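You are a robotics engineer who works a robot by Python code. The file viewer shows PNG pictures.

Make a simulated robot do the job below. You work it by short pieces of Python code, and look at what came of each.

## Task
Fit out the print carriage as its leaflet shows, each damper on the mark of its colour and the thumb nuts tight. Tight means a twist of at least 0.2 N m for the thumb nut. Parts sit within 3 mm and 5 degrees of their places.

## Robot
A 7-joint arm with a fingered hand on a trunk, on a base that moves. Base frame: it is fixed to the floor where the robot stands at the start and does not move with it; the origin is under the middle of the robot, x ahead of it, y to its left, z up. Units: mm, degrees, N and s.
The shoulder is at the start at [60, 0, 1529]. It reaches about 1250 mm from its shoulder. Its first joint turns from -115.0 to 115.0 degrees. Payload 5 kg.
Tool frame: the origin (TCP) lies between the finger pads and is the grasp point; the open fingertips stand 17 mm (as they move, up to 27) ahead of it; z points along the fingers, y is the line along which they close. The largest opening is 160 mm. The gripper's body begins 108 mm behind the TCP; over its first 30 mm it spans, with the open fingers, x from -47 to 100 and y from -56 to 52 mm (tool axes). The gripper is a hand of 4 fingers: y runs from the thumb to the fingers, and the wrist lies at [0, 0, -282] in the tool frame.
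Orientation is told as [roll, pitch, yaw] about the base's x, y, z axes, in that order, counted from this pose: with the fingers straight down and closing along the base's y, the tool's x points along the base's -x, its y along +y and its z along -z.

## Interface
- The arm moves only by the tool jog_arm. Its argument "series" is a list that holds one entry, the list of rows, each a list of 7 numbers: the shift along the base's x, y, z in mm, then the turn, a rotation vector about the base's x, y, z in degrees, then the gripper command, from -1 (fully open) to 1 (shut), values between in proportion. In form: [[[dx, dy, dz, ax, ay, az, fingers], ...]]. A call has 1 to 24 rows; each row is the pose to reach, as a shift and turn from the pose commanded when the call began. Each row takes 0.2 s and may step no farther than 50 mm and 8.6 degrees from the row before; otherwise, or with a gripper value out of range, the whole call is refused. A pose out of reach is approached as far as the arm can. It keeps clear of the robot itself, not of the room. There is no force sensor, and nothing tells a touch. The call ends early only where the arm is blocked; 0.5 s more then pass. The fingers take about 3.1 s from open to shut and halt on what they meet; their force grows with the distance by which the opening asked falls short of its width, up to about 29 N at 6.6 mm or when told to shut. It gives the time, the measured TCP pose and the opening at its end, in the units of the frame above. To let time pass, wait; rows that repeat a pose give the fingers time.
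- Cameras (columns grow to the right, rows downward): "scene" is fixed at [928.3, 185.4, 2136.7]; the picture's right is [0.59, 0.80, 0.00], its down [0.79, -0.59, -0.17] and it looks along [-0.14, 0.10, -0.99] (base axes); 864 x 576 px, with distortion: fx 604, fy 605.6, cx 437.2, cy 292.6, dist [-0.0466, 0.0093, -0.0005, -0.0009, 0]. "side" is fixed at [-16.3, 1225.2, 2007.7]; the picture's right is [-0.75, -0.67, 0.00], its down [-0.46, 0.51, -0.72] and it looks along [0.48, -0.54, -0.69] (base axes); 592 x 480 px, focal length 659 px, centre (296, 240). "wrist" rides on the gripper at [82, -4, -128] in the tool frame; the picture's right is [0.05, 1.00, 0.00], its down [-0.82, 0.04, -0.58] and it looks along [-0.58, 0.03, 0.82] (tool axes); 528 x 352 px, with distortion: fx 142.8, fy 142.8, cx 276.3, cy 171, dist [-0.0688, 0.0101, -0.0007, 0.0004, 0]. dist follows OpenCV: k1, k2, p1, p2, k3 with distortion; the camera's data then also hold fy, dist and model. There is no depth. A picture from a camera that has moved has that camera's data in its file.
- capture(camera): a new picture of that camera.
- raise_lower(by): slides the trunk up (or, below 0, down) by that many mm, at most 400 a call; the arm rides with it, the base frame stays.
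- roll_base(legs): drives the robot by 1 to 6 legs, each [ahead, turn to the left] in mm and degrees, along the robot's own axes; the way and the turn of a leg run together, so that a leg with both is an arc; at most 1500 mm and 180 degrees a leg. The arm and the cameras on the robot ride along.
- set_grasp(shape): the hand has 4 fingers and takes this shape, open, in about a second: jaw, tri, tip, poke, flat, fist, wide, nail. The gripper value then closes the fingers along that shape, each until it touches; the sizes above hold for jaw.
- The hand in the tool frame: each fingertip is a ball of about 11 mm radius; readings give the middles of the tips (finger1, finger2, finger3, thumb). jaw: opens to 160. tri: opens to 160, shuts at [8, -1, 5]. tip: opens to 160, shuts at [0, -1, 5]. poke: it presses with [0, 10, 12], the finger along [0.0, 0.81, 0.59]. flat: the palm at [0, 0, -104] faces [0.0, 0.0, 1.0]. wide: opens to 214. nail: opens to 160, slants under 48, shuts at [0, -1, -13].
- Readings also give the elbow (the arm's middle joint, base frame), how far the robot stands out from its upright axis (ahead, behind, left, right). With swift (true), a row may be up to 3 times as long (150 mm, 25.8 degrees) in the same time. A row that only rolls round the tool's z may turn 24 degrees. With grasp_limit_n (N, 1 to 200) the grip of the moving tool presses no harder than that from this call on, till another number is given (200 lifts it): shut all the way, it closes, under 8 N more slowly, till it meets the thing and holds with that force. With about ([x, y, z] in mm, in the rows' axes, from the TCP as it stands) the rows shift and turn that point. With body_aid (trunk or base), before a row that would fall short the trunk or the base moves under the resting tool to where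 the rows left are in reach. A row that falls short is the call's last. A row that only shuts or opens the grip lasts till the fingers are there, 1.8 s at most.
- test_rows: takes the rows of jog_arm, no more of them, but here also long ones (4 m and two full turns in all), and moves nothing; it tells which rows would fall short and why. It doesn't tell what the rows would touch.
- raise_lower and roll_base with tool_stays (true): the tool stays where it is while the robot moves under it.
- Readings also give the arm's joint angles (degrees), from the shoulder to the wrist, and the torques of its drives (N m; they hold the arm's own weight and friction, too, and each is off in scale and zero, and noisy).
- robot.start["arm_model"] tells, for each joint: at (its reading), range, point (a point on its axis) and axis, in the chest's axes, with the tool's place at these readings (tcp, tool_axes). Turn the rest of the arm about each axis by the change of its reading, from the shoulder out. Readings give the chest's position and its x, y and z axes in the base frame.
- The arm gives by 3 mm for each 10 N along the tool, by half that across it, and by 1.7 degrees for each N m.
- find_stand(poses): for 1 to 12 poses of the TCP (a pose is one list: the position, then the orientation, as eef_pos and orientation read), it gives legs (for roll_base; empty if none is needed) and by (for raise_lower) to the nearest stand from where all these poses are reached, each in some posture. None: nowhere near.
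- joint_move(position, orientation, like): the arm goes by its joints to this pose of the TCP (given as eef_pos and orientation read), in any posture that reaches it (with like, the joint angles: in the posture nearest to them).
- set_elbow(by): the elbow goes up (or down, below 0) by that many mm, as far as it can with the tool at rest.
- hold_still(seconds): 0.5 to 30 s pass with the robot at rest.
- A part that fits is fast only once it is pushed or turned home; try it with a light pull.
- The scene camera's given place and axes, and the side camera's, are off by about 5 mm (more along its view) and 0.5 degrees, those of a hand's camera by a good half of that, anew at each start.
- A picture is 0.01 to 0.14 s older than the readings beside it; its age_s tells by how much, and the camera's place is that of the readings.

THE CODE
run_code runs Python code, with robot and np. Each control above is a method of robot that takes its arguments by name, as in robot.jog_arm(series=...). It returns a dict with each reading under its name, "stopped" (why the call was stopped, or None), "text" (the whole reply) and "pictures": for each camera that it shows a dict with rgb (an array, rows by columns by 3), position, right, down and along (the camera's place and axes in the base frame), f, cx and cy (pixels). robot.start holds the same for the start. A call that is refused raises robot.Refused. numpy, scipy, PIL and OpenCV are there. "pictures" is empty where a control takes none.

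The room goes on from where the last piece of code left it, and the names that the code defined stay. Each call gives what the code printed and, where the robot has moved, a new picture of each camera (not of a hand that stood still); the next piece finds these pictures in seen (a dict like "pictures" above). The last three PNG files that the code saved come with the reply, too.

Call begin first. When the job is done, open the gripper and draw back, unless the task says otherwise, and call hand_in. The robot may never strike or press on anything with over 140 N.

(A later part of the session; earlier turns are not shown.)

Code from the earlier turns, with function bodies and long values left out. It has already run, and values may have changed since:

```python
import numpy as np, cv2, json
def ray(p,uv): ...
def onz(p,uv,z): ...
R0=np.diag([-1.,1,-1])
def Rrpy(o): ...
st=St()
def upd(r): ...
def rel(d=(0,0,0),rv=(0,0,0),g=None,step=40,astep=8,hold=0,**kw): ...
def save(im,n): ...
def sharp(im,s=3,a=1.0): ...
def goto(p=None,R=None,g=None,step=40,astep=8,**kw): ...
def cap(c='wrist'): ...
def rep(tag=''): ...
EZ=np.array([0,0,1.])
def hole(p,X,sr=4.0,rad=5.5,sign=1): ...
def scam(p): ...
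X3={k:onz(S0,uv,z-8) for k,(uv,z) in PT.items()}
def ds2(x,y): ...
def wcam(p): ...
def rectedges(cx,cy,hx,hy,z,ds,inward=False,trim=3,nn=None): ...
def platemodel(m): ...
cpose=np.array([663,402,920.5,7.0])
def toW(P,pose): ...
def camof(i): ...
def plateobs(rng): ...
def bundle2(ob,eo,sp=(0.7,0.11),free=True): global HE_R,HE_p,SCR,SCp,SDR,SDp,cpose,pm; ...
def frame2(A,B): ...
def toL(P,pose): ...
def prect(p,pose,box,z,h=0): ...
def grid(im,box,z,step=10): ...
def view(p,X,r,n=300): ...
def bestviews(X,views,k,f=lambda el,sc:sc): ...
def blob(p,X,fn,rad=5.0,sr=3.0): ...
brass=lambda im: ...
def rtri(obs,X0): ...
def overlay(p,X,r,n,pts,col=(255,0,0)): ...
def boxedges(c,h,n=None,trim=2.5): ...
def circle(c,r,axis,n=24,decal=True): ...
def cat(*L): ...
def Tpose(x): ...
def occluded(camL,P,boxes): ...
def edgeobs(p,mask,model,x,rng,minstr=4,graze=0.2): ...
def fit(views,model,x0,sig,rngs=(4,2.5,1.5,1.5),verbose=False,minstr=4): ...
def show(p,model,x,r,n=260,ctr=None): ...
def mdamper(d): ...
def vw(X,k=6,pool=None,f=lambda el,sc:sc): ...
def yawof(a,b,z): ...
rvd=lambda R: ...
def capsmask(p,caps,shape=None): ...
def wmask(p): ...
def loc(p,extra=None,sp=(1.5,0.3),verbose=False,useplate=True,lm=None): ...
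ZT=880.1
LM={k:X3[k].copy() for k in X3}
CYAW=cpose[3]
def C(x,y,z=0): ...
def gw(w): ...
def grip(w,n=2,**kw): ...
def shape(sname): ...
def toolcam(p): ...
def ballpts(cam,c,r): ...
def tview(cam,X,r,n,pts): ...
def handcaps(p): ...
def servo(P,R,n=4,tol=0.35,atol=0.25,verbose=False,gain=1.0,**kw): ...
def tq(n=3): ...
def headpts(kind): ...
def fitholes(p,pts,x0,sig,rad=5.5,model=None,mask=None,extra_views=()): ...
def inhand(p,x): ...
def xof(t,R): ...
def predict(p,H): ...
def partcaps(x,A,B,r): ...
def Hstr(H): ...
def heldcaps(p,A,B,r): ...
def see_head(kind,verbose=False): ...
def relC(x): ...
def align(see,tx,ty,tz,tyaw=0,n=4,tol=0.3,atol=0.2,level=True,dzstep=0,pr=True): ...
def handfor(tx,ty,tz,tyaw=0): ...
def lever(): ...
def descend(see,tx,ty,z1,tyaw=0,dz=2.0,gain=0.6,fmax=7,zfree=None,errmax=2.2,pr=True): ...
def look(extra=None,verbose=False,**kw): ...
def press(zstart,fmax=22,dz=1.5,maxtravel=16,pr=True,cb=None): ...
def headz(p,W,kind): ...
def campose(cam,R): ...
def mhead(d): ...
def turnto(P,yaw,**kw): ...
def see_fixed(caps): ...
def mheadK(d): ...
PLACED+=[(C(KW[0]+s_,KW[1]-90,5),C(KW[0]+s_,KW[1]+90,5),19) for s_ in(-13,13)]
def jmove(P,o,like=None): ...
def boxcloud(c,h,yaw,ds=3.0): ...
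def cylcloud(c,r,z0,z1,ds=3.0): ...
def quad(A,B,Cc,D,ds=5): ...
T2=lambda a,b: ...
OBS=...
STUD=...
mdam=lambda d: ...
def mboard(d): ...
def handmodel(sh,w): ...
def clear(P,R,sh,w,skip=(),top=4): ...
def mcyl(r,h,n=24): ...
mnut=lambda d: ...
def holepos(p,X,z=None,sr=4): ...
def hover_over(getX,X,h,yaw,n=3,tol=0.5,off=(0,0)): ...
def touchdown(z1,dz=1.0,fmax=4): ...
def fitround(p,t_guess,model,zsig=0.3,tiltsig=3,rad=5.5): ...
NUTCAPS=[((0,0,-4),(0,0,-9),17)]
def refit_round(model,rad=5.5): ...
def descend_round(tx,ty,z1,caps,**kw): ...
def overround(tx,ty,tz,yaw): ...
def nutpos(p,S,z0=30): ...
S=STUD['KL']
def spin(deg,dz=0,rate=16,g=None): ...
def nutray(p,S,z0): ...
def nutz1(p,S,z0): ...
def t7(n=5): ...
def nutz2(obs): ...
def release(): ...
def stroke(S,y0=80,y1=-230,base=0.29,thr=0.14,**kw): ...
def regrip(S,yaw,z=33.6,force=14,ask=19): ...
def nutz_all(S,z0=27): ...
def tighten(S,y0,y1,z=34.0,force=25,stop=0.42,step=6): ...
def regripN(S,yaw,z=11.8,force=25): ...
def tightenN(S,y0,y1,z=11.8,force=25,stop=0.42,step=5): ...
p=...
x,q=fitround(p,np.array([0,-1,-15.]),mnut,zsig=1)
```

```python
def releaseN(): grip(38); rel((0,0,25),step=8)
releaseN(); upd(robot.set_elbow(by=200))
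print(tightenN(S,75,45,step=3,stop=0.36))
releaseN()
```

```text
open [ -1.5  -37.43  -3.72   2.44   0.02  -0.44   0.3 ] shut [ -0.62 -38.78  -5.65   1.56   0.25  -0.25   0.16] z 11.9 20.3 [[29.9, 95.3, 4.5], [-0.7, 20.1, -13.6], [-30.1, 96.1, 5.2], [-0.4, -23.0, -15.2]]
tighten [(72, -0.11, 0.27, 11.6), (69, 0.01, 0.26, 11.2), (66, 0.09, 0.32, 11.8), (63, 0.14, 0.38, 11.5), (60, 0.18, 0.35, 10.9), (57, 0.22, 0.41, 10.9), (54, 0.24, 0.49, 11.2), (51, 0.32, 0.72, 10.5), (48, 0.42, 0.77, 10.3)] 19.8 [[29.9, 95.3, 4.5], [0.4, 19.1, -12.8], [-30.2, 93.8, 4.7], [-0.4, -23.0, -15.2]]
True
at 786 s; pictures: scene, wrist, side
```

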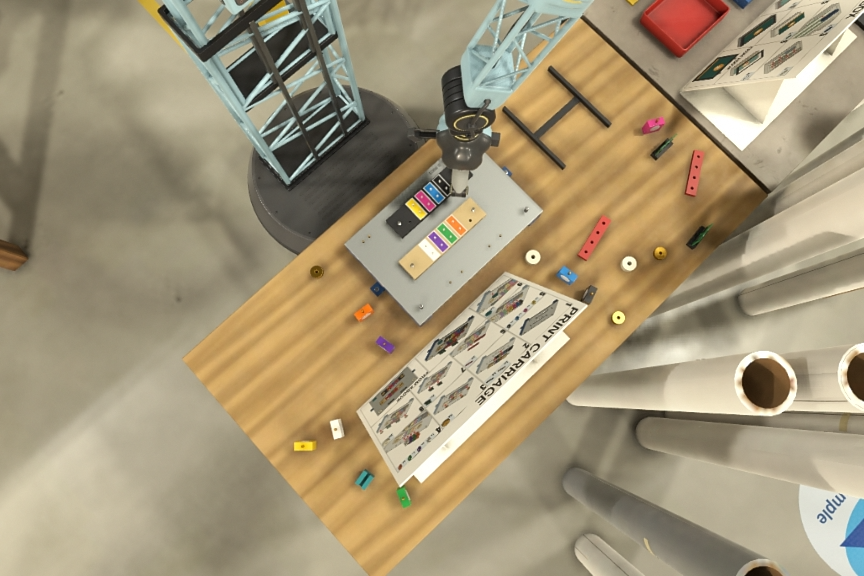

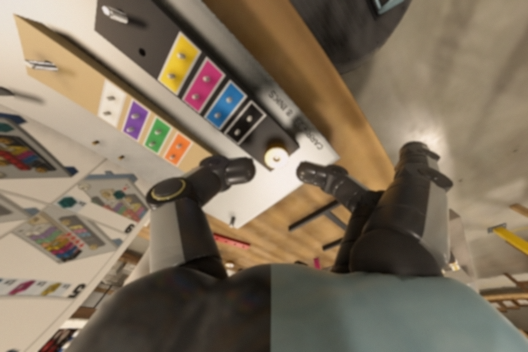

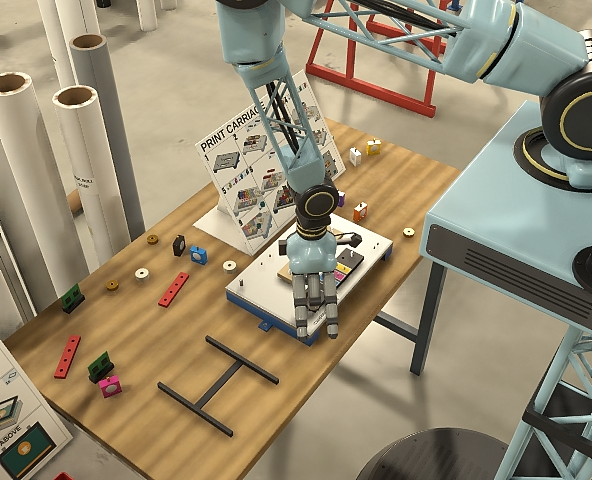

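```python
def addnut(k):
    OBS['stud'+k]=cylcloud(C(*STUD[k]),13,cpose[2]+12,cpose[2]+26.5); PLACED.append((C(*STUD[k],18),C(*STUD[k],22),17))
addnut('KL')
def safe_up(z=1000):
    if st.cp[2]<z: goto(np.r_[st.cp[:2],z],step=25)
def recheck(name,X):
    "is the part still where it was? by the overhead camera"
    c=scam(cap('scene')); uv,pk=hole(c,X,4); return None if uv is None else (onz(c,uv,X[2])-X,round(float(pk)))
def pick_round(name,yaw,model,width,ztool,rad=5.5,zsafe=1000):
    X=X3[name].copy(); safe_up(zsafe); print('recheck',recheck(name,X),clear(X*[1,1,0]+[0,0,ZT-2],yaw,'nail',width+12,(name,)))
    if st.r['shape']!='nail': shape('nail')
    grip(width+12,3,grasp_limit_n=6)
    turnto(np.r_[X[:2],zsafe],yaw); goto(np.r_[X[:2],ZT+60],step=25)
    p=look(lm={k:v for k,v in LM.items() if k!=name}); X2=holepos(p,X); print('seen at',X2-X); assert np.linalg.norm(X2-X)<3.5
    goto(np.r_[X[:2],ZT+24],step=20)
    X=hover_over(holepos,X,ZT+22,yaw,off=(0,0.8)); rel((0,0,-15),step=8); X=hover_over(holepos,X,ZT+5,yaw,n=1,off=(0,0.8))
    touchdown(st.cp[2]-9.5,fmax=3.5); rel((0,0,1.0)); p0=look(); LM.pop(name); OBS.pop(name)
    tc=toolcam(p0); t0_=p0['vR'].T@(X-p0['vp']); uv,pk=hole(wcam(p0),X,4,rad); d=ray(tc,uv)[0]; t1=tc['position']+d*(ztool-tc['position'][2])/d[2]; print('before',t0_,t1)
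    r=grip(0,3,grasp_limit_n=6); rel((0,0,24),step=8); r=grip(0,1,grasp_limit_n=12); rel((0,0,30),step=15)
    st.H=(t1,R0.copy()); refit_round(model,rad)
    return t1
pick_round('nutB',-242,mnut,26,-15.6); rep()
q=dict(st.p); q['vp']=np.zeros(3); q['vR']=R0; save(show(wcam(q),mnut,np.r_[R0@st.H[0],0,0,0],30,300),'a.png')
```

```text
recheck (array([ 0.64, -0.11,  0.  ]), 65) [(36.6, 'plate'), (42.8, 'orange'), (76.3, 'bpins'), (97.2, 'headT')]
seen at [ 0.19 -0.54  0.  ]
hover [576.73 139.9  893.84] left [ 0.26 -0.07  0.39] sd [0.13 0.22 0.33]
hover [576.72 139.91 893.84] left [ 0.6  -0.15  0.7 ] sd [0.25 0.49 0.8 ]
[(4.4, 3.6, 0.0), (3.4, 2.4, -2.6), (2.4, 2.1, -1.6), (1.4, 1.0, -2.8), (0.4, -0.2, -2.2), (-0.6, -1.0, -3.2), (-1.6, -1.6, -1.7), (-2.6, -2.3, 1.3), (-3.6, -2.7, 1.5), (-4.1, -2.9, 3.4)]
before [  1.32  -1.43 -16.33] [  0.8   -1.42 -15.6 ]
in hand [  0.26  -1.44 -15.6 ] [ 0.28 -3.29] (1, np.float64(0.0), 20, np.float64(0.31)) 18.8
 t 810.3 cmd [575.6  138.91 931.03] [  0.   0. 118.] err [ 0.2  -0.11 -1.53 -0.18  0.13 -0.  ] w 18.8 q [61.5, 73.8, 21.3, 121.3, 56.8, -24.7, 48.7]
at 810 s; pictures: scene, wrist, side, a.png
```

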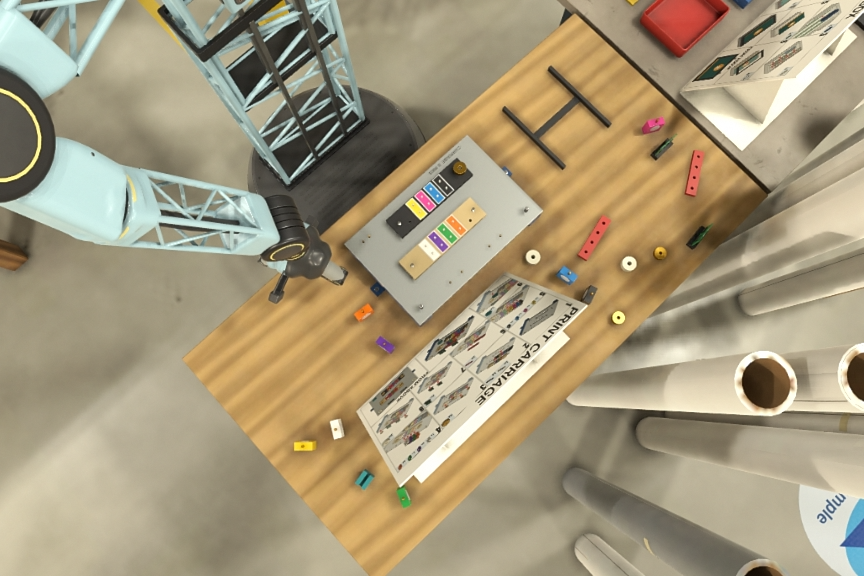

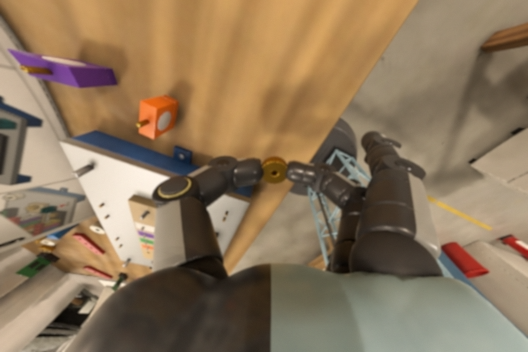

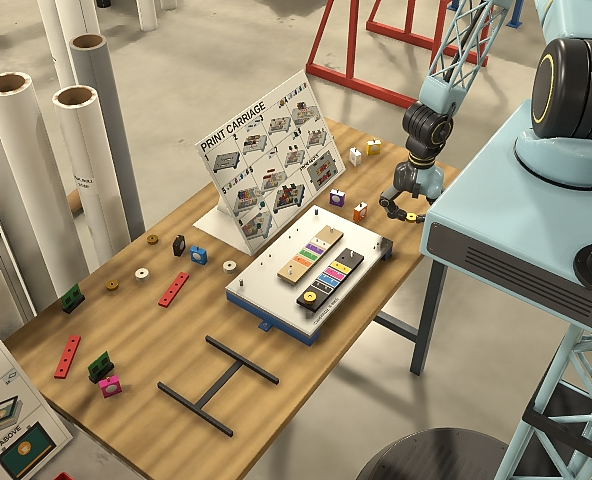

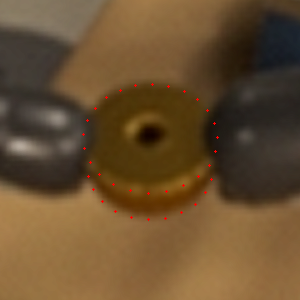

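```python
def place_nut(k,yaw,zend=30.5):
    S=STUD[k]; safe_up(1000); turnto(overround(*S,95,yaw),yaw); upd(robot.set_elbow(by=200)); refit_round(mnut)
    goto(overround(*S,49,yaw),step=12); see_fixed(NUTCAPS)(True)
    return descend_round(*S,zend,NUTCAPS,dz=1.5,fmax=6,zfree=38,errmax=1.8)
ok=place_nut('KR',-236); S=STUD['KR']
x,q=fitround(st.p,st.H[0],mnut); print(R0@x[:3],x[4:],st.fitinfo)
grip(0,1,grasp_limit_n=25); tr=[]
for i in range(5):
    spin(-5); tr.append(round(t7(3)[6]-0.29,2))
print(tr); rep()
```

```text
in hand [  0.16  -1.83 -15.6 ] [-0.23 -0.5 ] (1, np.float64(0.02), 21, np.float64(0.17)) 18.8
loc [-0.02  1.08 -0.24 -0.07  0.33 -0.1 ] sd [0.11 0.06 0.14] edges 104 0.08 pts 7 0.04 | read [0.1  0.63 0.26]
   [-65.34 -65.27  47.72 117.49   0.27  -0.13] F 0.0 zerr 0.2 [-0.04, -0.56, 0.25]
   [-65.32 -65.12  46.39 117.49   0.26  -0.11] F -0.2 zerr 0.4 [0.09, -0.68, 0.29]
   [-64.32 -64.2   45.1  117.48   0.27  -0.11] F -0.2 zerr 0.6 [0.1, -0.36, 0.29]
   [-65.28 -64.64  43.1  117.98   0.26  -0.08] F -0.5 zerr 0.1 [0.01, -0.36, 0.3]
   [-64.87 -64.81  41.45 117.48   0.3   -0.08] F 0.9 zerr -0.0 [0.07, -0.5, 0.32]
   [-66.3  -64.8   40.15 117.49   0.3   -0.06] F -0.9 zerr 0.2 [0.01, -0.45, 0.25]
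   [-65.24 -65.5   38.9  117.51   0.27  -0.01] F -1.4 zerr 0.4 [0.1, -0.46, 0.32]
   [-65.88 -64.57  37.22 117.52   0.26  -0.02] F 1.1 zerr 0.2 [0.22, -0.41, 0.35]
   [-65.64 -64.47  36.02 117.52   0.35  -0.08] F 0.5 zerr 0.5 [0.04, -0.54, 0.26]
   [-66.05 -64.    33.95 117.54   0.23   0.02] F 1.1 zerr -0.0 [0.32, -0.16, 0.37]
   [-65.53 -64.31  32.81 117.53   0.3   -0.04] F 1.1 zerr 0.3 [0.16, -0.13, 0.23]
   [-65.11 -64.52  30.95 117.5    0.3   -0.03] F 3.1 zerr -0.0 [0.13, 0.03, 0.18]
   [-65.31 -64.72  30.92 117.78   0.23  -0.02] F 3.8 zerr 0.4 [0.32, -0.1, 0.32]
   [-65.1  -64.64  30.72 117.96   0.33  -0.05] F 3.5 zerr 0.6 [0.08, -0.17, 0.25]
[  0.19  -1.82 -15.72] [ 0.46 -3.55] (1, np.float64(0.04), 20, np.float64(0.39))
[np.float64(0.04), np.float64(0.07), np.float64(0.03), np.float64(0.04), np.float64(0.02)]
 t 834.4 cmd [605.43 331.92 933.26] [ 0.    0.   99.28] err [-0.73  1.18  1.44 -0.15  0.28 -0.18] w 17.1 q [23.6, 70.7, 10.0, 125.8, 31.4, -18.7, 126.8]
at 834 s; pictures: scene, wrist, side
```

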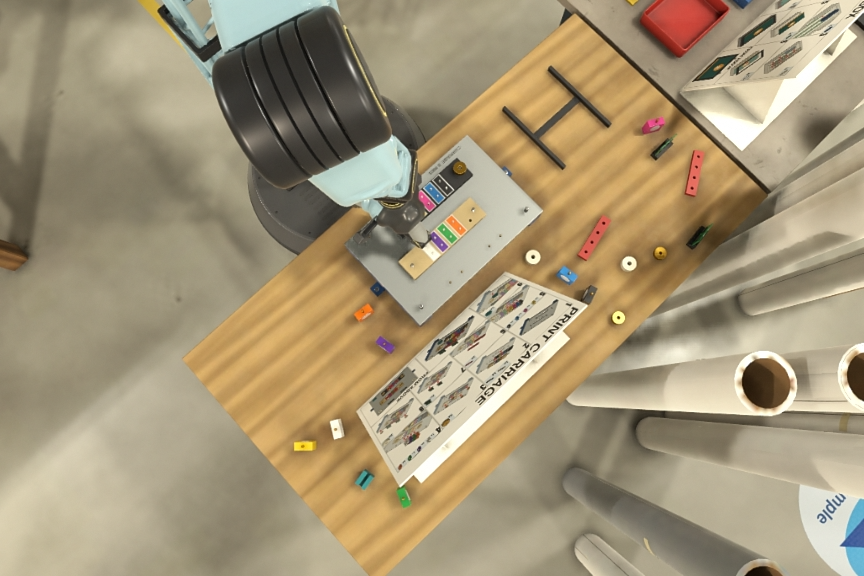

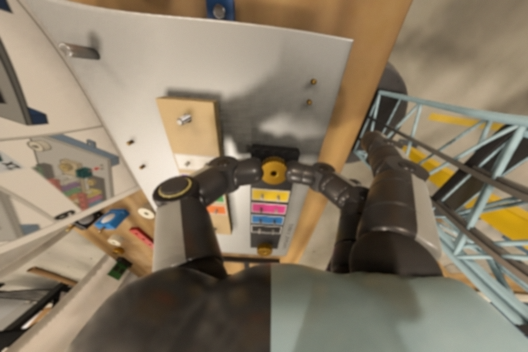

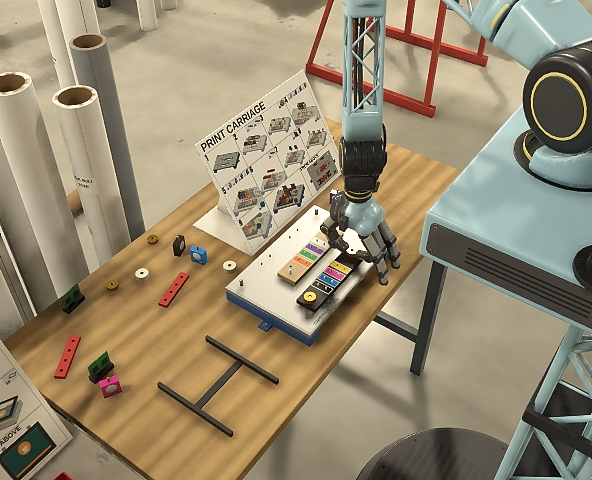

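```python
def nutheight(S,views,z0):
    x=fit(views,mnut,np.r_[C(*S,z0),0,0,0],[0.6,0.6,3,0,0,0],rngs=(3,2,1.5)); return relC(x)[:3]
def rundown(S,n,y0=70,y1=-230,z0=30,z=33.4):
    for k in range(n):
        hit=stroke(S,y0,y1,z=z,thr=0.16); release(); goto(C(*S,52),st.yaw,step=10)
        V=[]
        for yw in(st.yaw,-140,-50,40):
            if yw<st.yaw: continue
            if yw>st.yaw: spin(yw-st.yaw,rate=20)
            p=look(); V.append((wcam(p),wmask(p)))
        h=nutheight(S,V,z0); z0=h[2]; print('   nut',h); upd(robot.set_elbow(by=300))
        if hit: break
    return z0
st.yaw=-261+0.28
grip(38); rel((0,0,40),step=10); shape('jaw'); grip(40,3,grasp_limit_n=14)
z0=rundown(S,6)
```

```text
stroke to -230 [0.04, 0.02, 0.04, 0.05, 0.0, 0.03, 0.07, -0.01] w 20.5 q7 108.3
   nut [-65.3  -64.42  30.25]
stroke to -230 [-0.04, -0.08, -0.01, 0.08, 0.02, -0.05, 0.0, -0.02] w 20.2 q7 44.3
   nut [-65.26 -64.48  29.53]
stroke to -118 [0.05, 0.07, 0.05, 0.02, 0.42] w 20.2 q7 -44.3
   nut [-65.33 -64.47  28.91]
at 914 s; pictures: scene, wrist, side
```

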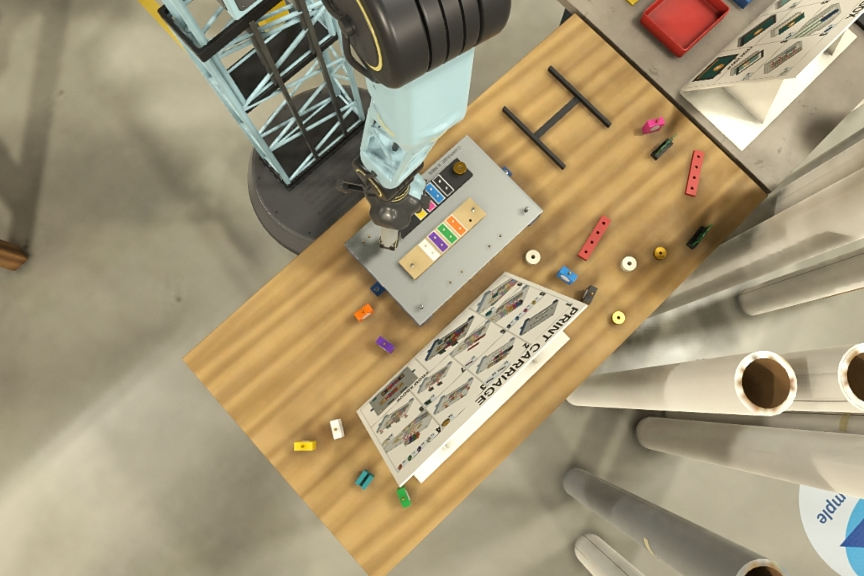

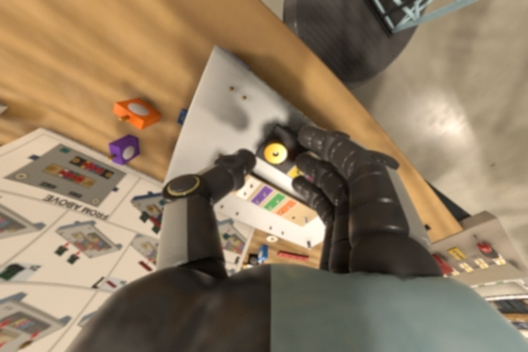

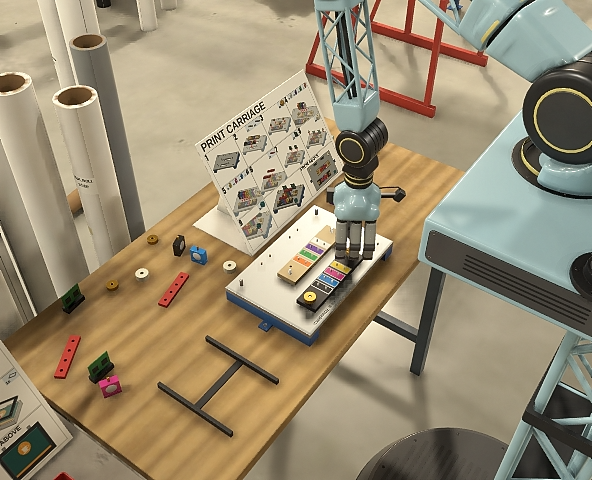

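```python
S=STUD['KL']; goto(C(*STUD['KR'],70),st.yaw); goto(C(*S,70),st.yaw); goto(C(*S,52),step=10); V=[]
for yw in(40,-50,-140,-230):
    if abs(yw-st.yaw)>1: spin(yw-st.yaw,rate=20)
    p=look(); V.append((wcam(p),wmask(p)))
print('KL',nutheight(S,V,27.5),st.fitinfo)
goto(C(*S,130),st.yaw); turnto(C(-65,20,150),CYAW); upd(robot.set_elbow(by=300)); shape('wide')
Rl=Rrpy([0,-55,CYAW]); ims=[]
for k in('KL','KR'):
    S=STUD[k]; cam=C(S[0]-110,S[1],68); print(clear(*campose(cam,Rl),'jaw',214))
    goto(*campose(cam+[0,0,60],Rl)); goto(*campose(cam,Rl),step=15); p=look(verbose=True); w=wcam(p)
    pts=np.vstack([circle(C(*S,z_),13,EZ,16)[0] for z_ in(26.2,)]+[circle(C(*S,12.5),7,EZ,12)[0]])
    ims.append(np.vstack([255*(overlay(w,C(*S,20),25,450,pts)/255.)**.7,255*(np.clip(sharp(view(w,C(*S,20),25,450),8,1),0,255)/255.)**.6]))
    goto(*campose(cam+[0,0,60],Rl),step=20)
goto(C(-65,-65,140),CYAW); st.yaw=CYAW
save(np.hstack(ims),'a.png')
```

```text
KL [-65.52 104.81  26.88] [(16, 0.27), (24, 0.29), (25, 0.58), (26, 0.31)]
[(36.1, 'headT'), (36.3, 'pinsT'), (36.9, 'pinsK'), (37.2, 'headK')]
loc [ 0.51 -1.23 -1.53  0.11 -0.11 -0.04] sd [1.36 0.81 0.46] edges 41 0.07 pts 0 0 | read [-0.14 -1.6  -0.6 ]
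[(10.7, 'pinsK'), (11.4, 'headK'), (11.8, 'studKL'), (23.3, 'plate')]
loc [ 4.4  -1.28 -0.87  0.38 -0.28  0.41] sd [0.35 0.28 0.15] edges 36 0.23 pts 2 0.04 | read [0.72 0.64 0.7 ]
at 941 s; pictures: scene, wrist, side, a.png
```

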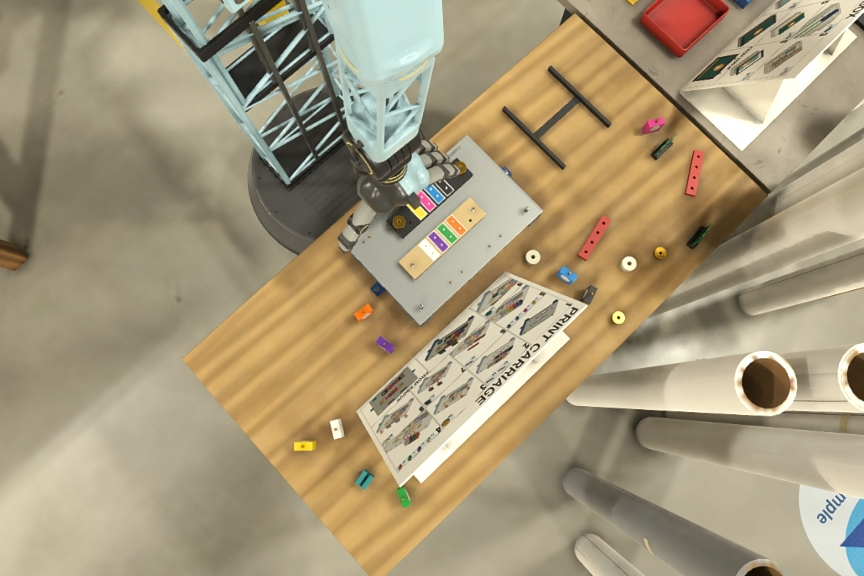

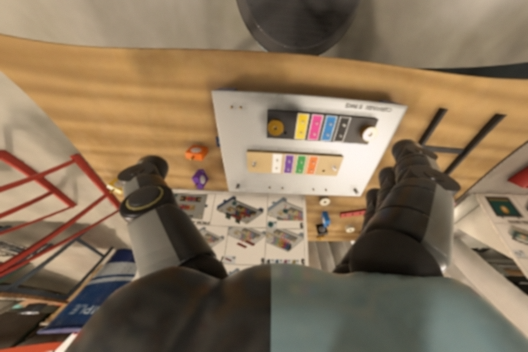

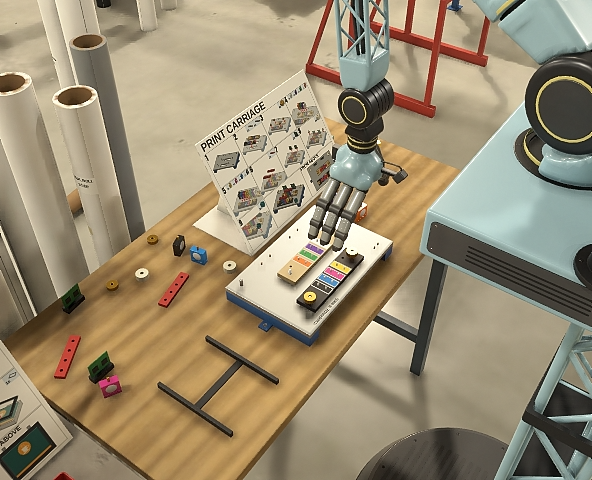

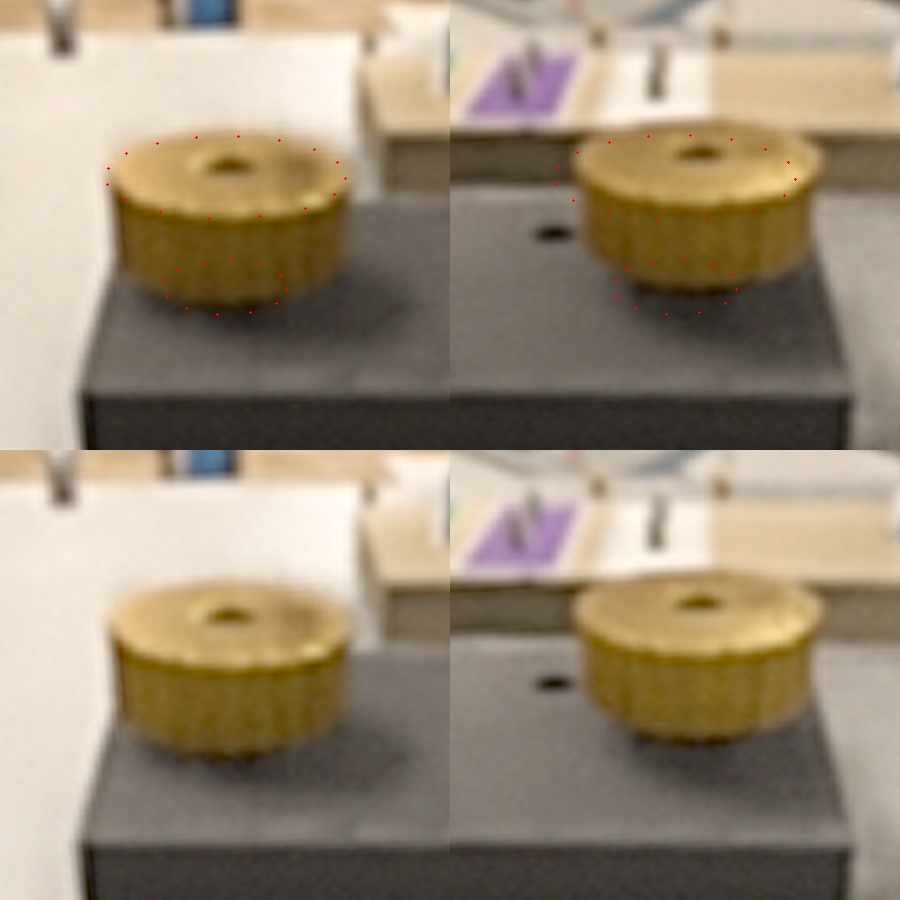

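```python
S=STUD['KR']; shape('jaw'); grip(40,3,grasp_limit_n=14); goto(C(*S,70),st.yaw)
regrip(S,70,z=35.0); tr=[]
for i in range(20):
    spin(-15,rate=15); v=st.r['joint torques'][6]-0.29
    if v>0.1: v=t7(3)[6]-0.29
    tr.append((round(st.yaw),round(float(v),2)))
    if v>0.25: break
print(tr,st.r['fingertips']); p=look(verbose=True); print(p['vp'][2]-cpose[2])
```

```text
[(55, -0.07), (40, -0.04), (25, 0.08), (10, 0.02), (-5, -0.01), (-20, 0.05), (-35, 0.02), (-50, 0.0), (-65, 0.0), (-80, 0.01), (-95, 0.01), (-110, -0.01), (-125, -0.01), (-140, 0.04), (-155, 0.02), (-170, -0.01), (-185, 0.09), (-200, 0.03), (-215, -0.09), (-230, 0.02)] [[30.0, 18.6, 6.2], [-0.8, 22.0, 6.6], [-29.8, 19.4, 5.8], [0.6, -24.0, 4.8]]
loc [ 0.62  0.74  0.8   0.17  0.34 -0.26] sd [0.09 0.06 0.12] edges 97 0.1 pts 8 0.09 | read [ 0.01 -0.12  0.8 ]
34.360010581614915
at 972 s; pictures: scene, wrist, side
```

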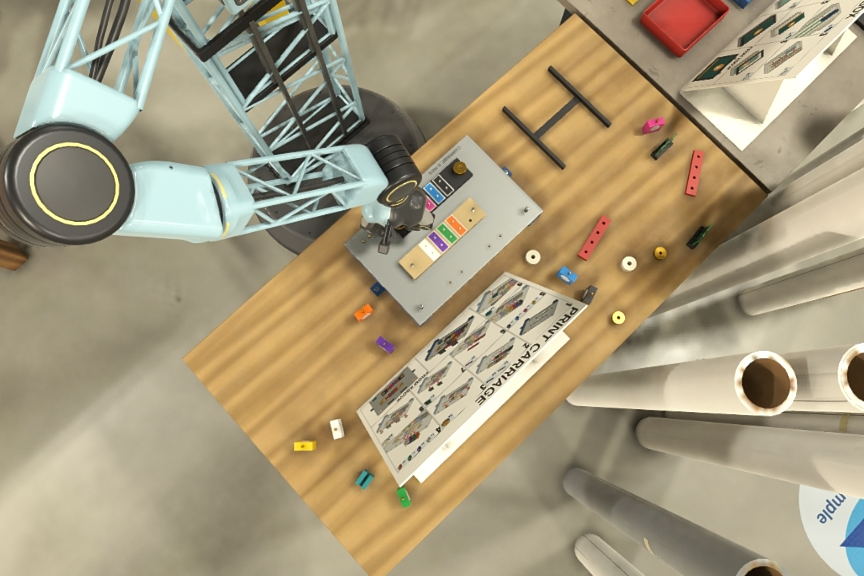

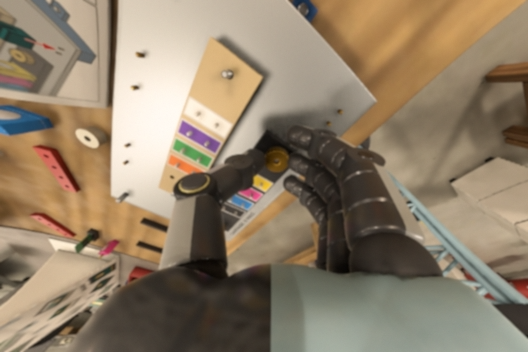

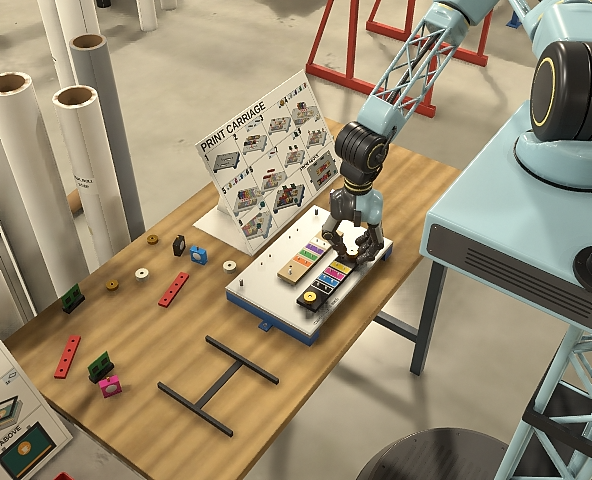

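```python
def rundown(S,n,y0=70,y1=-230,z0=30,z=34.6,zstop=27.15):
    for k in range(n):
        hit=stroke(S,y0,y1,z=z,thr=0.2); release(); goto(C(*S,52),st.yaw,step=10)
        V=[]
        for yw in(st.yaw,-140,-50,40):
            if yw<st.yaw: continue
            if yw>st.yaw: spin(yw-st.yaw,rate=20)
            p=look(); V.append((wcam(p),wmask(p)))
        h=nutheight(S,V,z0); dz=z0-h[2]; z0=h[2]; print('   nut',h,st.r['elbow']); upd(robot.set_elbow(by=300))
        if hit or z0<zstop or (z0<27.8 and dz<0.25): break
    return z0
release(); upd(robot.set_elbow(by=300))
z0=rundown(S,4,z0=28.1)
```

```text
stroke to -230 [0.02, 0.04, -0.06, -0.07, 0.02, 0.02, 0.0, 0.01] w 19.1 q7 122.1
   nut [-65.3  -64.47  27.67] [598.0, 689.8, 1550.6]
stroke to -230 [-0.12, 0.01, 0.0, 0.05, 0.05, 0.02, 0.04, 0.06] w 19.9 q7 48.7
   nut [-65.35 -64.42  27.31] [677.7, 382.7, 1707.4]
stroke to -230 [0.02, 0.04, 0.08, 0.05, -0.08, -0.11, 0.05, 0.03] w 18.9 q7 46.4
   nut [-65.29 -64.32  27.29] [673.8, 368.9, 1707.9]
at 1059 s; pictures: scene, wrist, side
```

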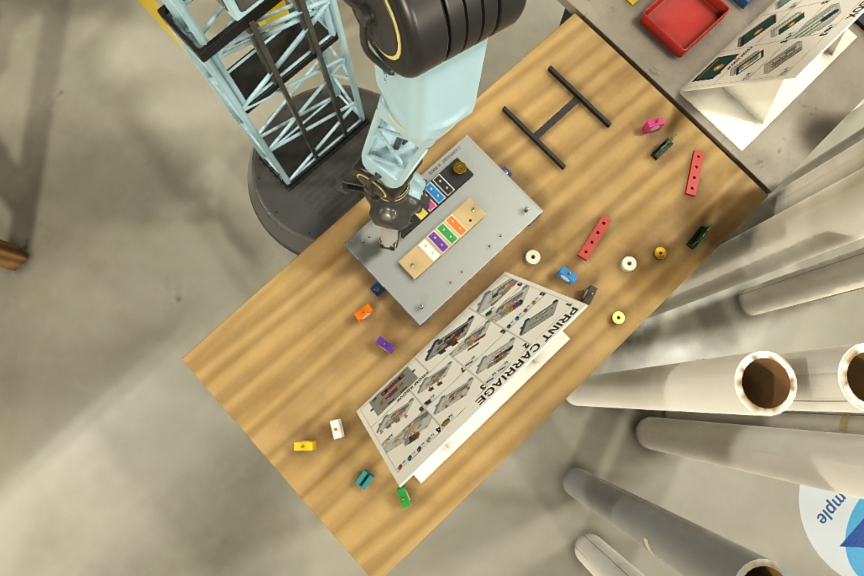

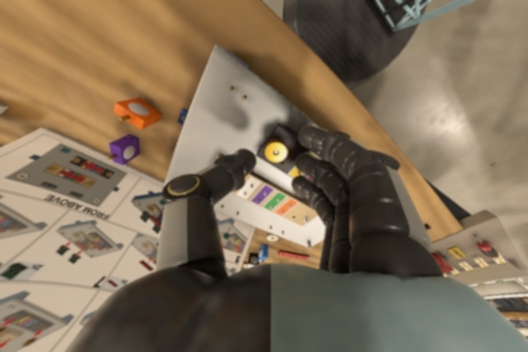

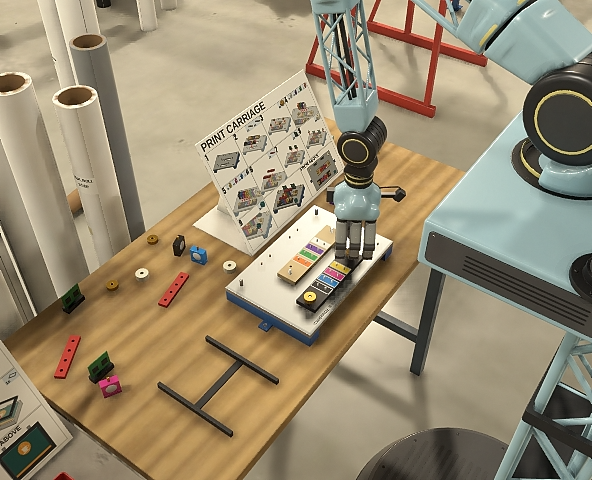

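```python
def tightenN(S,y0,y1,z=12.8,force=25,stop=0.4,step=4):
    b=regripN(S,y0,z=z,force=force); b2=t7(3); p=look(); tw0=p['y'][5]; print('open %.2f shut %.2f'%(b[6]-.29,b2[6]-.29),'z %.1f'%(p['vp'][2]-cpose[2]),st.r['gripper_width'],st.r['fingertips']); tr=[]; v=0
    while st.yaw-step>=y1-0.01:
        spin(-step,rate=8); v=(st.r['joint torques'][6]+3*t7(3)[6])/4-0.29; p=look()
        tr.append((round(st.yaw),round(float(v),2),round(float(p['y'][5]-tw0),2),round(float(p['vp'][2]-cpose[2]),1)))
        if v>stop: break
    print('  tighten',tr,st.r['gripper_width']); return max(t[1] for t in tr)
goto(C(*S,70),st.yaw); shape('nail'); grip(38,3)
for k in range(4):
    m=tightenN(S,-230,-270); releaseN(); upd(robot.set_elbow(by=200))
    if m>0.36: break
rep()
```

```text
open 0.03 shut 0.11 z 12.6 19.6 [[29.9, 93.6, 3.8], [-0.7, 18.6, -12.3], [-30.0, 99.9, 3.0], [-0.3, -24.0, -13.8]]
  tighten [(-234, 0.11, -0.32, 13.1), (-238, 0.1, 0.09, 13.1), (-242, 0.13, -0.24, 12.7), (-246, 0.19, 0.13, 12.6), (-250, 0.17, -0.09, 12.5), (-254, 0.18, -0.04, 12.4), (-258, 0.2, -0.12, 12.4), (-262, 0.23, 0.17, 12.5), (-266, 0.11, -0.2, 12.2), (-270, 0.1, -0.33, 12.2)] 19.4
open 0.01 shut -0.06 z 12.5 18.5 [[29.6, 93.2, 4.9], [0.1, 20.4, -12.0], [-30.1, 94.6, 5.5], [0.3, -22.9, -15.0]]
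  tighten [(-234, 0.05, 0.19, 13.1), (-238, 0.17, 0.31, 12.9), (-242, 0.18, 0.33, 13.0), (-246, 0.22, 0.45, 12.6), (-250, 0.23, 0.37, 12.7), (-254, 0.28, 0.45, 12.5), (-258, 0.25, 0.4, 13.0), (-262, 0.31, 0.36, 12.6), (-266, 0.29, 0.45, 12.4), (-270, 0.29, 0.5, 12.2)] 18.7
open -0.01 shut 0.14 z 11.7 19.7 [[30.4, 102.4, 2.9], [0.4, 18.7, -11.8], [-29.5, 95.2, 3.7], [0.1, -22.5, -14.9]]
  tighten [(-234, 0.24, 0.15, 12.2), (-238, 0.31, 0.36, 11.8), (-242, 0.27, 0.21, 11.9), (-246, 0.12, -0.08, 11.7), (-250, 0.17, 0.11, 11.5), (-254, 0.2, 0.03, 11.7), (-258, 0.19, 0.22, 11.8), (-262, 0.09, -0.3, 12.0), (-266, 0.17, 0.04, 12.2), (-270, 0.26, 0.12, 12.3)] 18.6
open 0.02 shut 0.10 z 12.2 19.2 [[29.0, 95.1, 5.0], [-1.2, 19.2, -12.0], [-29.9, 105.1, 1.1], [0.4, -23.3, -15.0]]
  tighten [(-234, 0.25, 0.62, 12.2), (-238, 0.3, 0.68, 12.3), (-242, 0.33, 0.8, 12.4), (-246, 0.28, 0.92, 12.2), (-250, 0.27, 0.75, 12.1), (-254, 0.14, 0.46, 12.2), (-258, 0.15, 0.12, 12.2), (-262, 0.07, 0.24, 11.8), (-266, 0.1, 0.27, 12.3), (-270, 0.18, 0.2, 12.2)] 18.9
 t 1202.0 cmd [606.59 333.   956.05] [ 0.  0. 90.] err [-0.19  0.5   0.45 -0.1  -0.2  -0.1 ] w 38.7 q [21.5, 67.7, 8.3, 127.8, 26.6, -17.3, 142.4]
at 1202 s; pictures: scene, wrist, side
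```

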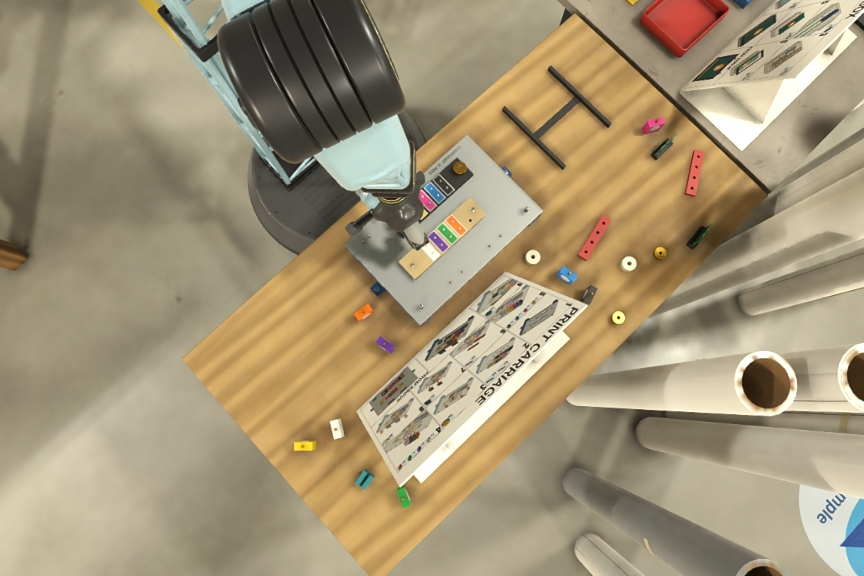

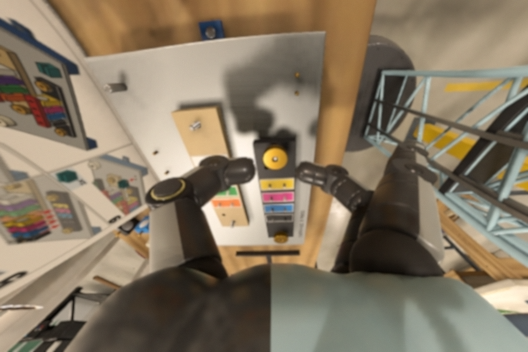

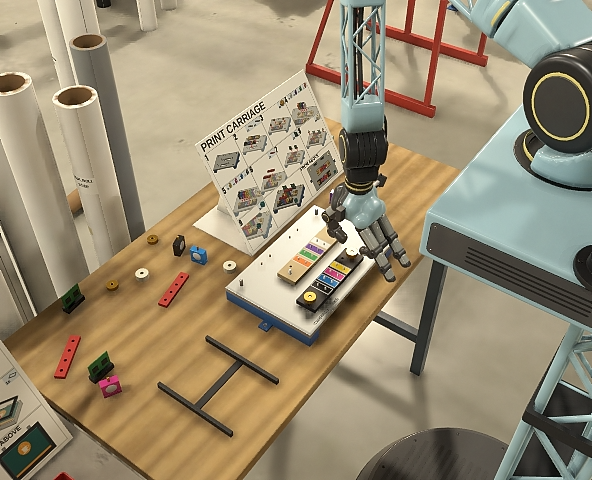

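```python
for k in range(2):
    m=tightenN(S,-230,-270,z=11.4,force=200); releaseN(); upd(robot.set_elbow(by=200))
    if m>0.38: break
```

```text
open 0.02 shut 0.04 z 10.7 18.7 [[29.9, 97.8, 3.8], [0.6, 19.0, -12.9], [-30.1, 97.5, 3.9], [-0.1, -22.9, -15.0]]
  tighten [(-234, 0.23, 0.48, 10.9), (-238, 0.39, 0.7, 11.1), (-242, 0.5, 0.93, 11.1)] 19.0
at 1220 s; pictures: scene, wrist, side
```

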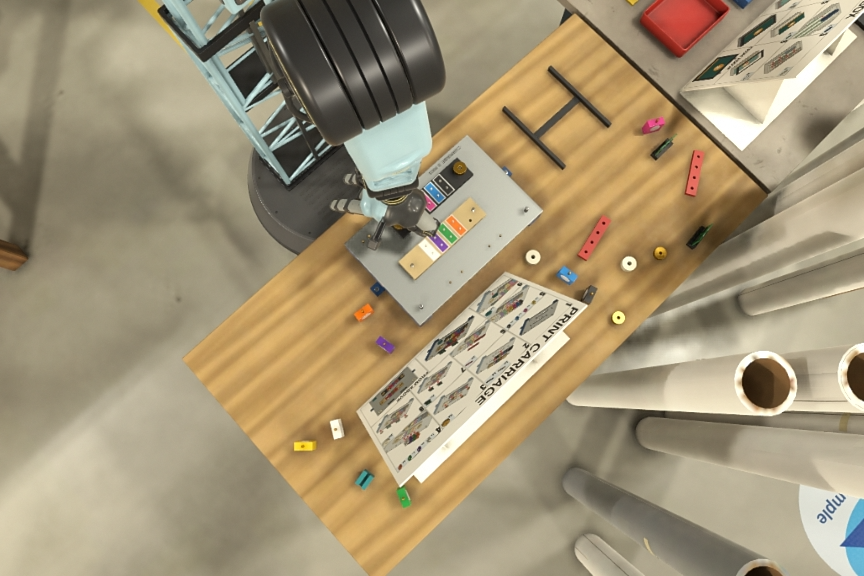

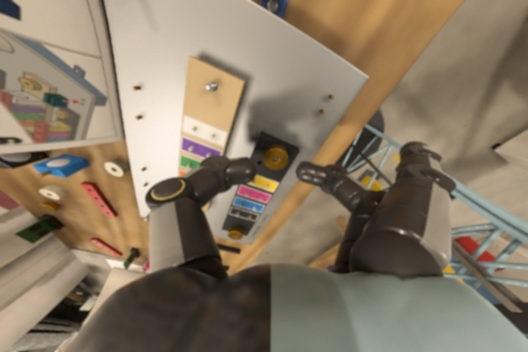

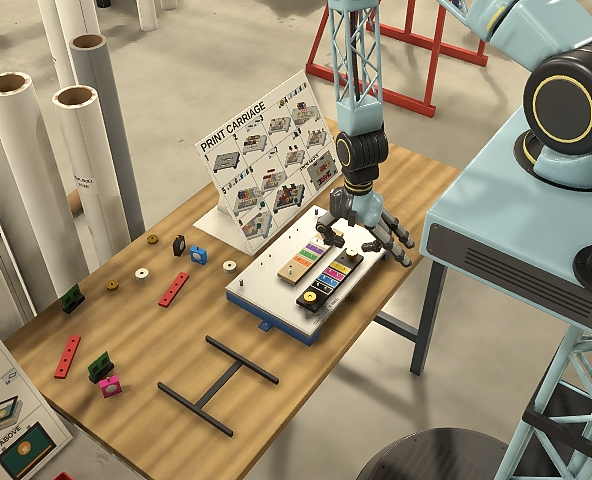

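```python
addnut('KR')
safe_up(990); turnto(C(*STUD['KL'],70),82); upd(robot.set_elbow(by=300))
m=tightenN(STUD['KL'],82,42,z=11.6,force=200); releaseN()
safe_up(1000); turnto((800,680,1000),-40); upd(robot.set_elbow(by=300))
def test(P,yaw):
    d=np.array(P)-st.cp; rv=[0,0,yaw-st.yaw]
    r=robot.test_rows(series=[[[*map(float,d),*map(float,rv),st.g]]]); print(r['text'][:400])
test(X3['nutC']*[1,1,0]+[0,0,ZT-3],-105); test(X3['nutD']*[1,1,0]+[0,0,ZT-3],-150)
pick_round('nutC',-105,mnut,26,-15.6); rep(); print(st.r['elbow'])
q=dict(st.p); q['vp']=np.zeros(3); q['vR']=R0; save(show(wcam(q),mnut,np.r_[R0@st.H[0],0,0,0],30,300),'a.png')
```

```text
open 0.02 shut -0.01 z 11.1 20.8 [[30.6, 94.6, 4.1], [0.0, 19.4, -13.5], [-30.2, 97.3, 3.8], [0.5, -23.1, -14.8]]
  tighten [(78, 0.03, 0.17, 11.7), (74, -0.0, 0.09, 11.8), (70, 0.05, -0.03, 11.5), (66, 0.08, -0.1, 11.3), (62, 0.11, 0.2, 11.4), (58, 0.16, 0.06, 11.1), (54, 0.32, 0.48, 10.9), (50, 0.4, 0.53, 10.2), (46, 0.48, 0.58, 10.7)] 18.2
every row is in reach
fingertips at the last pose, as now bent (base frame): [[1103.0, 741.0, 892.0], [1005.0, 736.0, 890.0], [1088.0, 683.0, 893.0], [945.0, 752.0, 892.0]]
every row is in reach
fingertips at the last pose, as now bent (base frame): [[1115.0, 492.0, 892.0], [1042.0, 559.0, 890.0], [1063.0, 462.0, 893.0], [1011.0, 612.0, 892.0]]
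recheck (array([-0.32,  0.47,  0.  ]), 146) [(48.5, 'pul2'), (55.0, 'b2'), (66.4, 'stripa'), (70.0, 'tubes')]
seen at [ 0.44 -0.24  0.  ]
hover [975.9  743.7  893.81] left [0.29 0.35 0.68] sd [0.12 0.24 0.43]
hover [975.91 743.75 893.81] left [-0.32 -0.07  0.21] sd [0.14 0.47 0.61]
[(4.0, 3.3, 0.0), (3.0, 1.8, -0.0), (2.0, 1.6, -0.9), (1.0, 0.3, -0.5), (-0.0, -0.9, -0.4), (-1.0, -2.1, -0.4), (-2.0, -2.0, 3.0), (-3.0, -2.4, 2.7), (-4.0, -2.8, 4.5)]
before [ -0.66  -0.81 -16.04] [ -1.    -0.81 -15.6 ]
in hand [ -2.18  -0.95 -15.6 ] [-1.43 -2.3 ] (1, np.float64(0.03), 23, np.float64(0.37)) 20.2
 t 1282.4 cmd [977.26 744.36 931.09] [   0.    0. -105.] err [-0.56 -0.26 -0.49  0.1  -0.03 -0.1 ] w 20.2 q [-30.6, 89.8, -27.5, 49.0, 38.5, 48.1, 23.9]
[620.1, 664.4, 1498.3]
at 1282 s; pictures: scene, wrist, side, a.png
```

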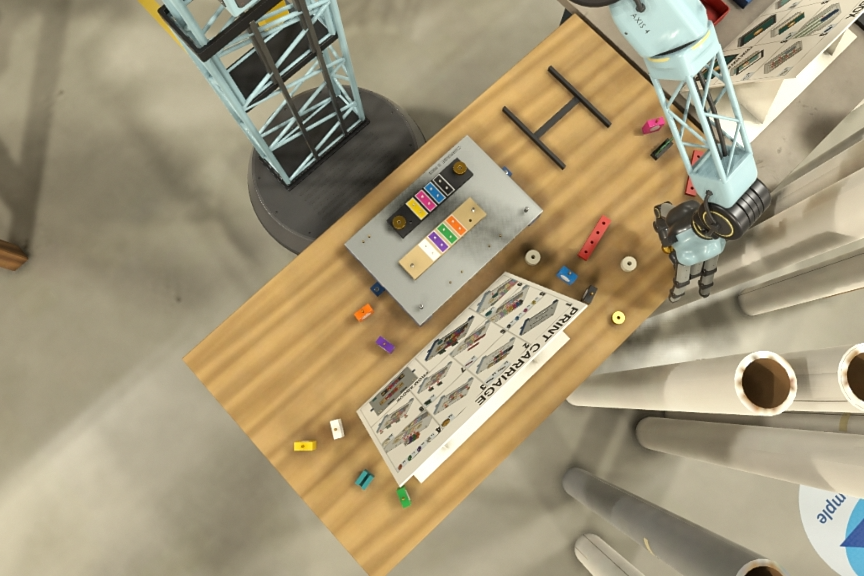

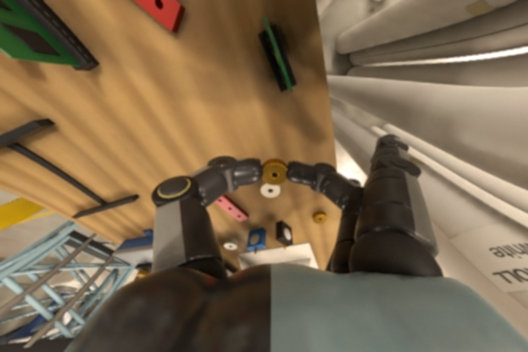

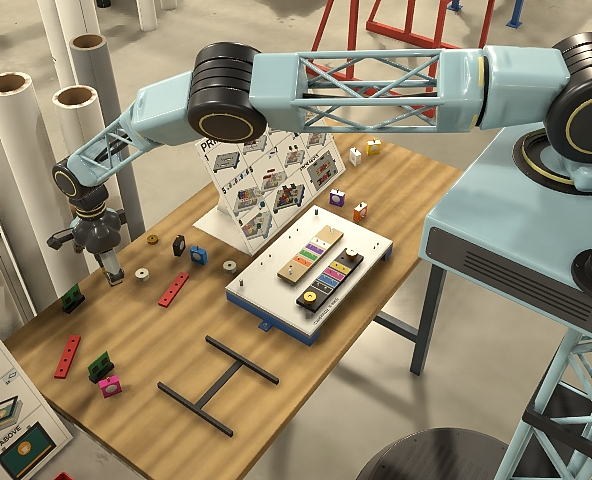

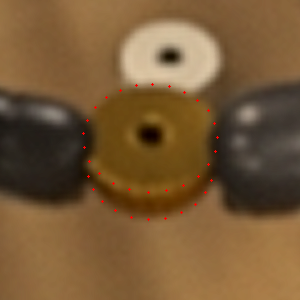

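```python
safe_up(1000); turnto((780,640,1010),-40)
ok=place_nut('TL',8,zend=34.0); S=STUD['TL']
x,q=fitround(st.p,st.H[0],mnut); print(R0@x[:3],x[4:],st.fitinfo,st.r['fingertips'])
save(np.hstack([show(wcam(q),mnut,x,35,400),show(scam(cap('scene')),mnut,predict(st.p,st.H),35,400)]),'a.png')
```

```text
in hand [ -2.6   -1.33 -15.6 ] [-1.03  3.27] (1, np.float64(0.06), 23, np.float64(0.33)) 19.9
loc [-0.2   0.5  -1.4   0.1   0.19 -0.14] sd [0.13 0.11 0.08] edges 88 0.09 pts 5 0.14 | read [-1.74  1.29 -0.24]
   [16.68 65.38 46.56  1.61  0.16  0.16] F 0.0 zerr -0.9 [0.18, -0.53, 0.38]
   [15.86 65.19 45.07  1.74  0.03  0.07] F -2.3 zerr -0.9 [-0.02, -0.51, 0.18]
   [17.55 64.03 43.93  2.01  0.16  0.16] F -1.4 zerr -0.6 [0.1, -0.44, 0.31]
   [16.85 64.55 42.9   1.31  0.05 -0.02] F -1.9 zerr -0.1 [0.1, -0.58, 0.33]
   [17.18 65.09 41.21  1.52  0.15  0.16] F -0.3 zerr -0.3 [0.08, -0.53, 0.32]
   [16.76 65.21 39.94  1.43  0.13  0.13] F -1.1 zerr -0.0 [0.03, -0.53, 0.34]
   [17.28 65.4  38.44  1.7   0.17  0.16] F 0.7 zerr -0.1 [0.17, -0.48, 0.37]
   [16.44 64.9  36.77  2.    0.14  0.17] F -1.5 zerr -0.2 [0.0, -0.46, 0.28]
   [16.58 64.91 35.52  2.01  0.15  0.17] F -1.4 zerr 0.0 [0.01, -0.5, 0.26]
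   [16.63 65.08 34.07  1.49  0.12  0.18] F -0.7 zerr 0.1 [0.03, -0.5, 0.31]
[ -2.76  -1.5  -15.49] [-0.37  2.74] (1, np.float64(0.07), 24, np.float64(0.26)) [[30.1, 107.9, -0.3], [0.3, 19.9, -12.3], [-29.7, 94.8, 5.0], [0.2, -25.1, -13.7]]
at 1294 s; pictures: scene, wrist, side, a.png
```

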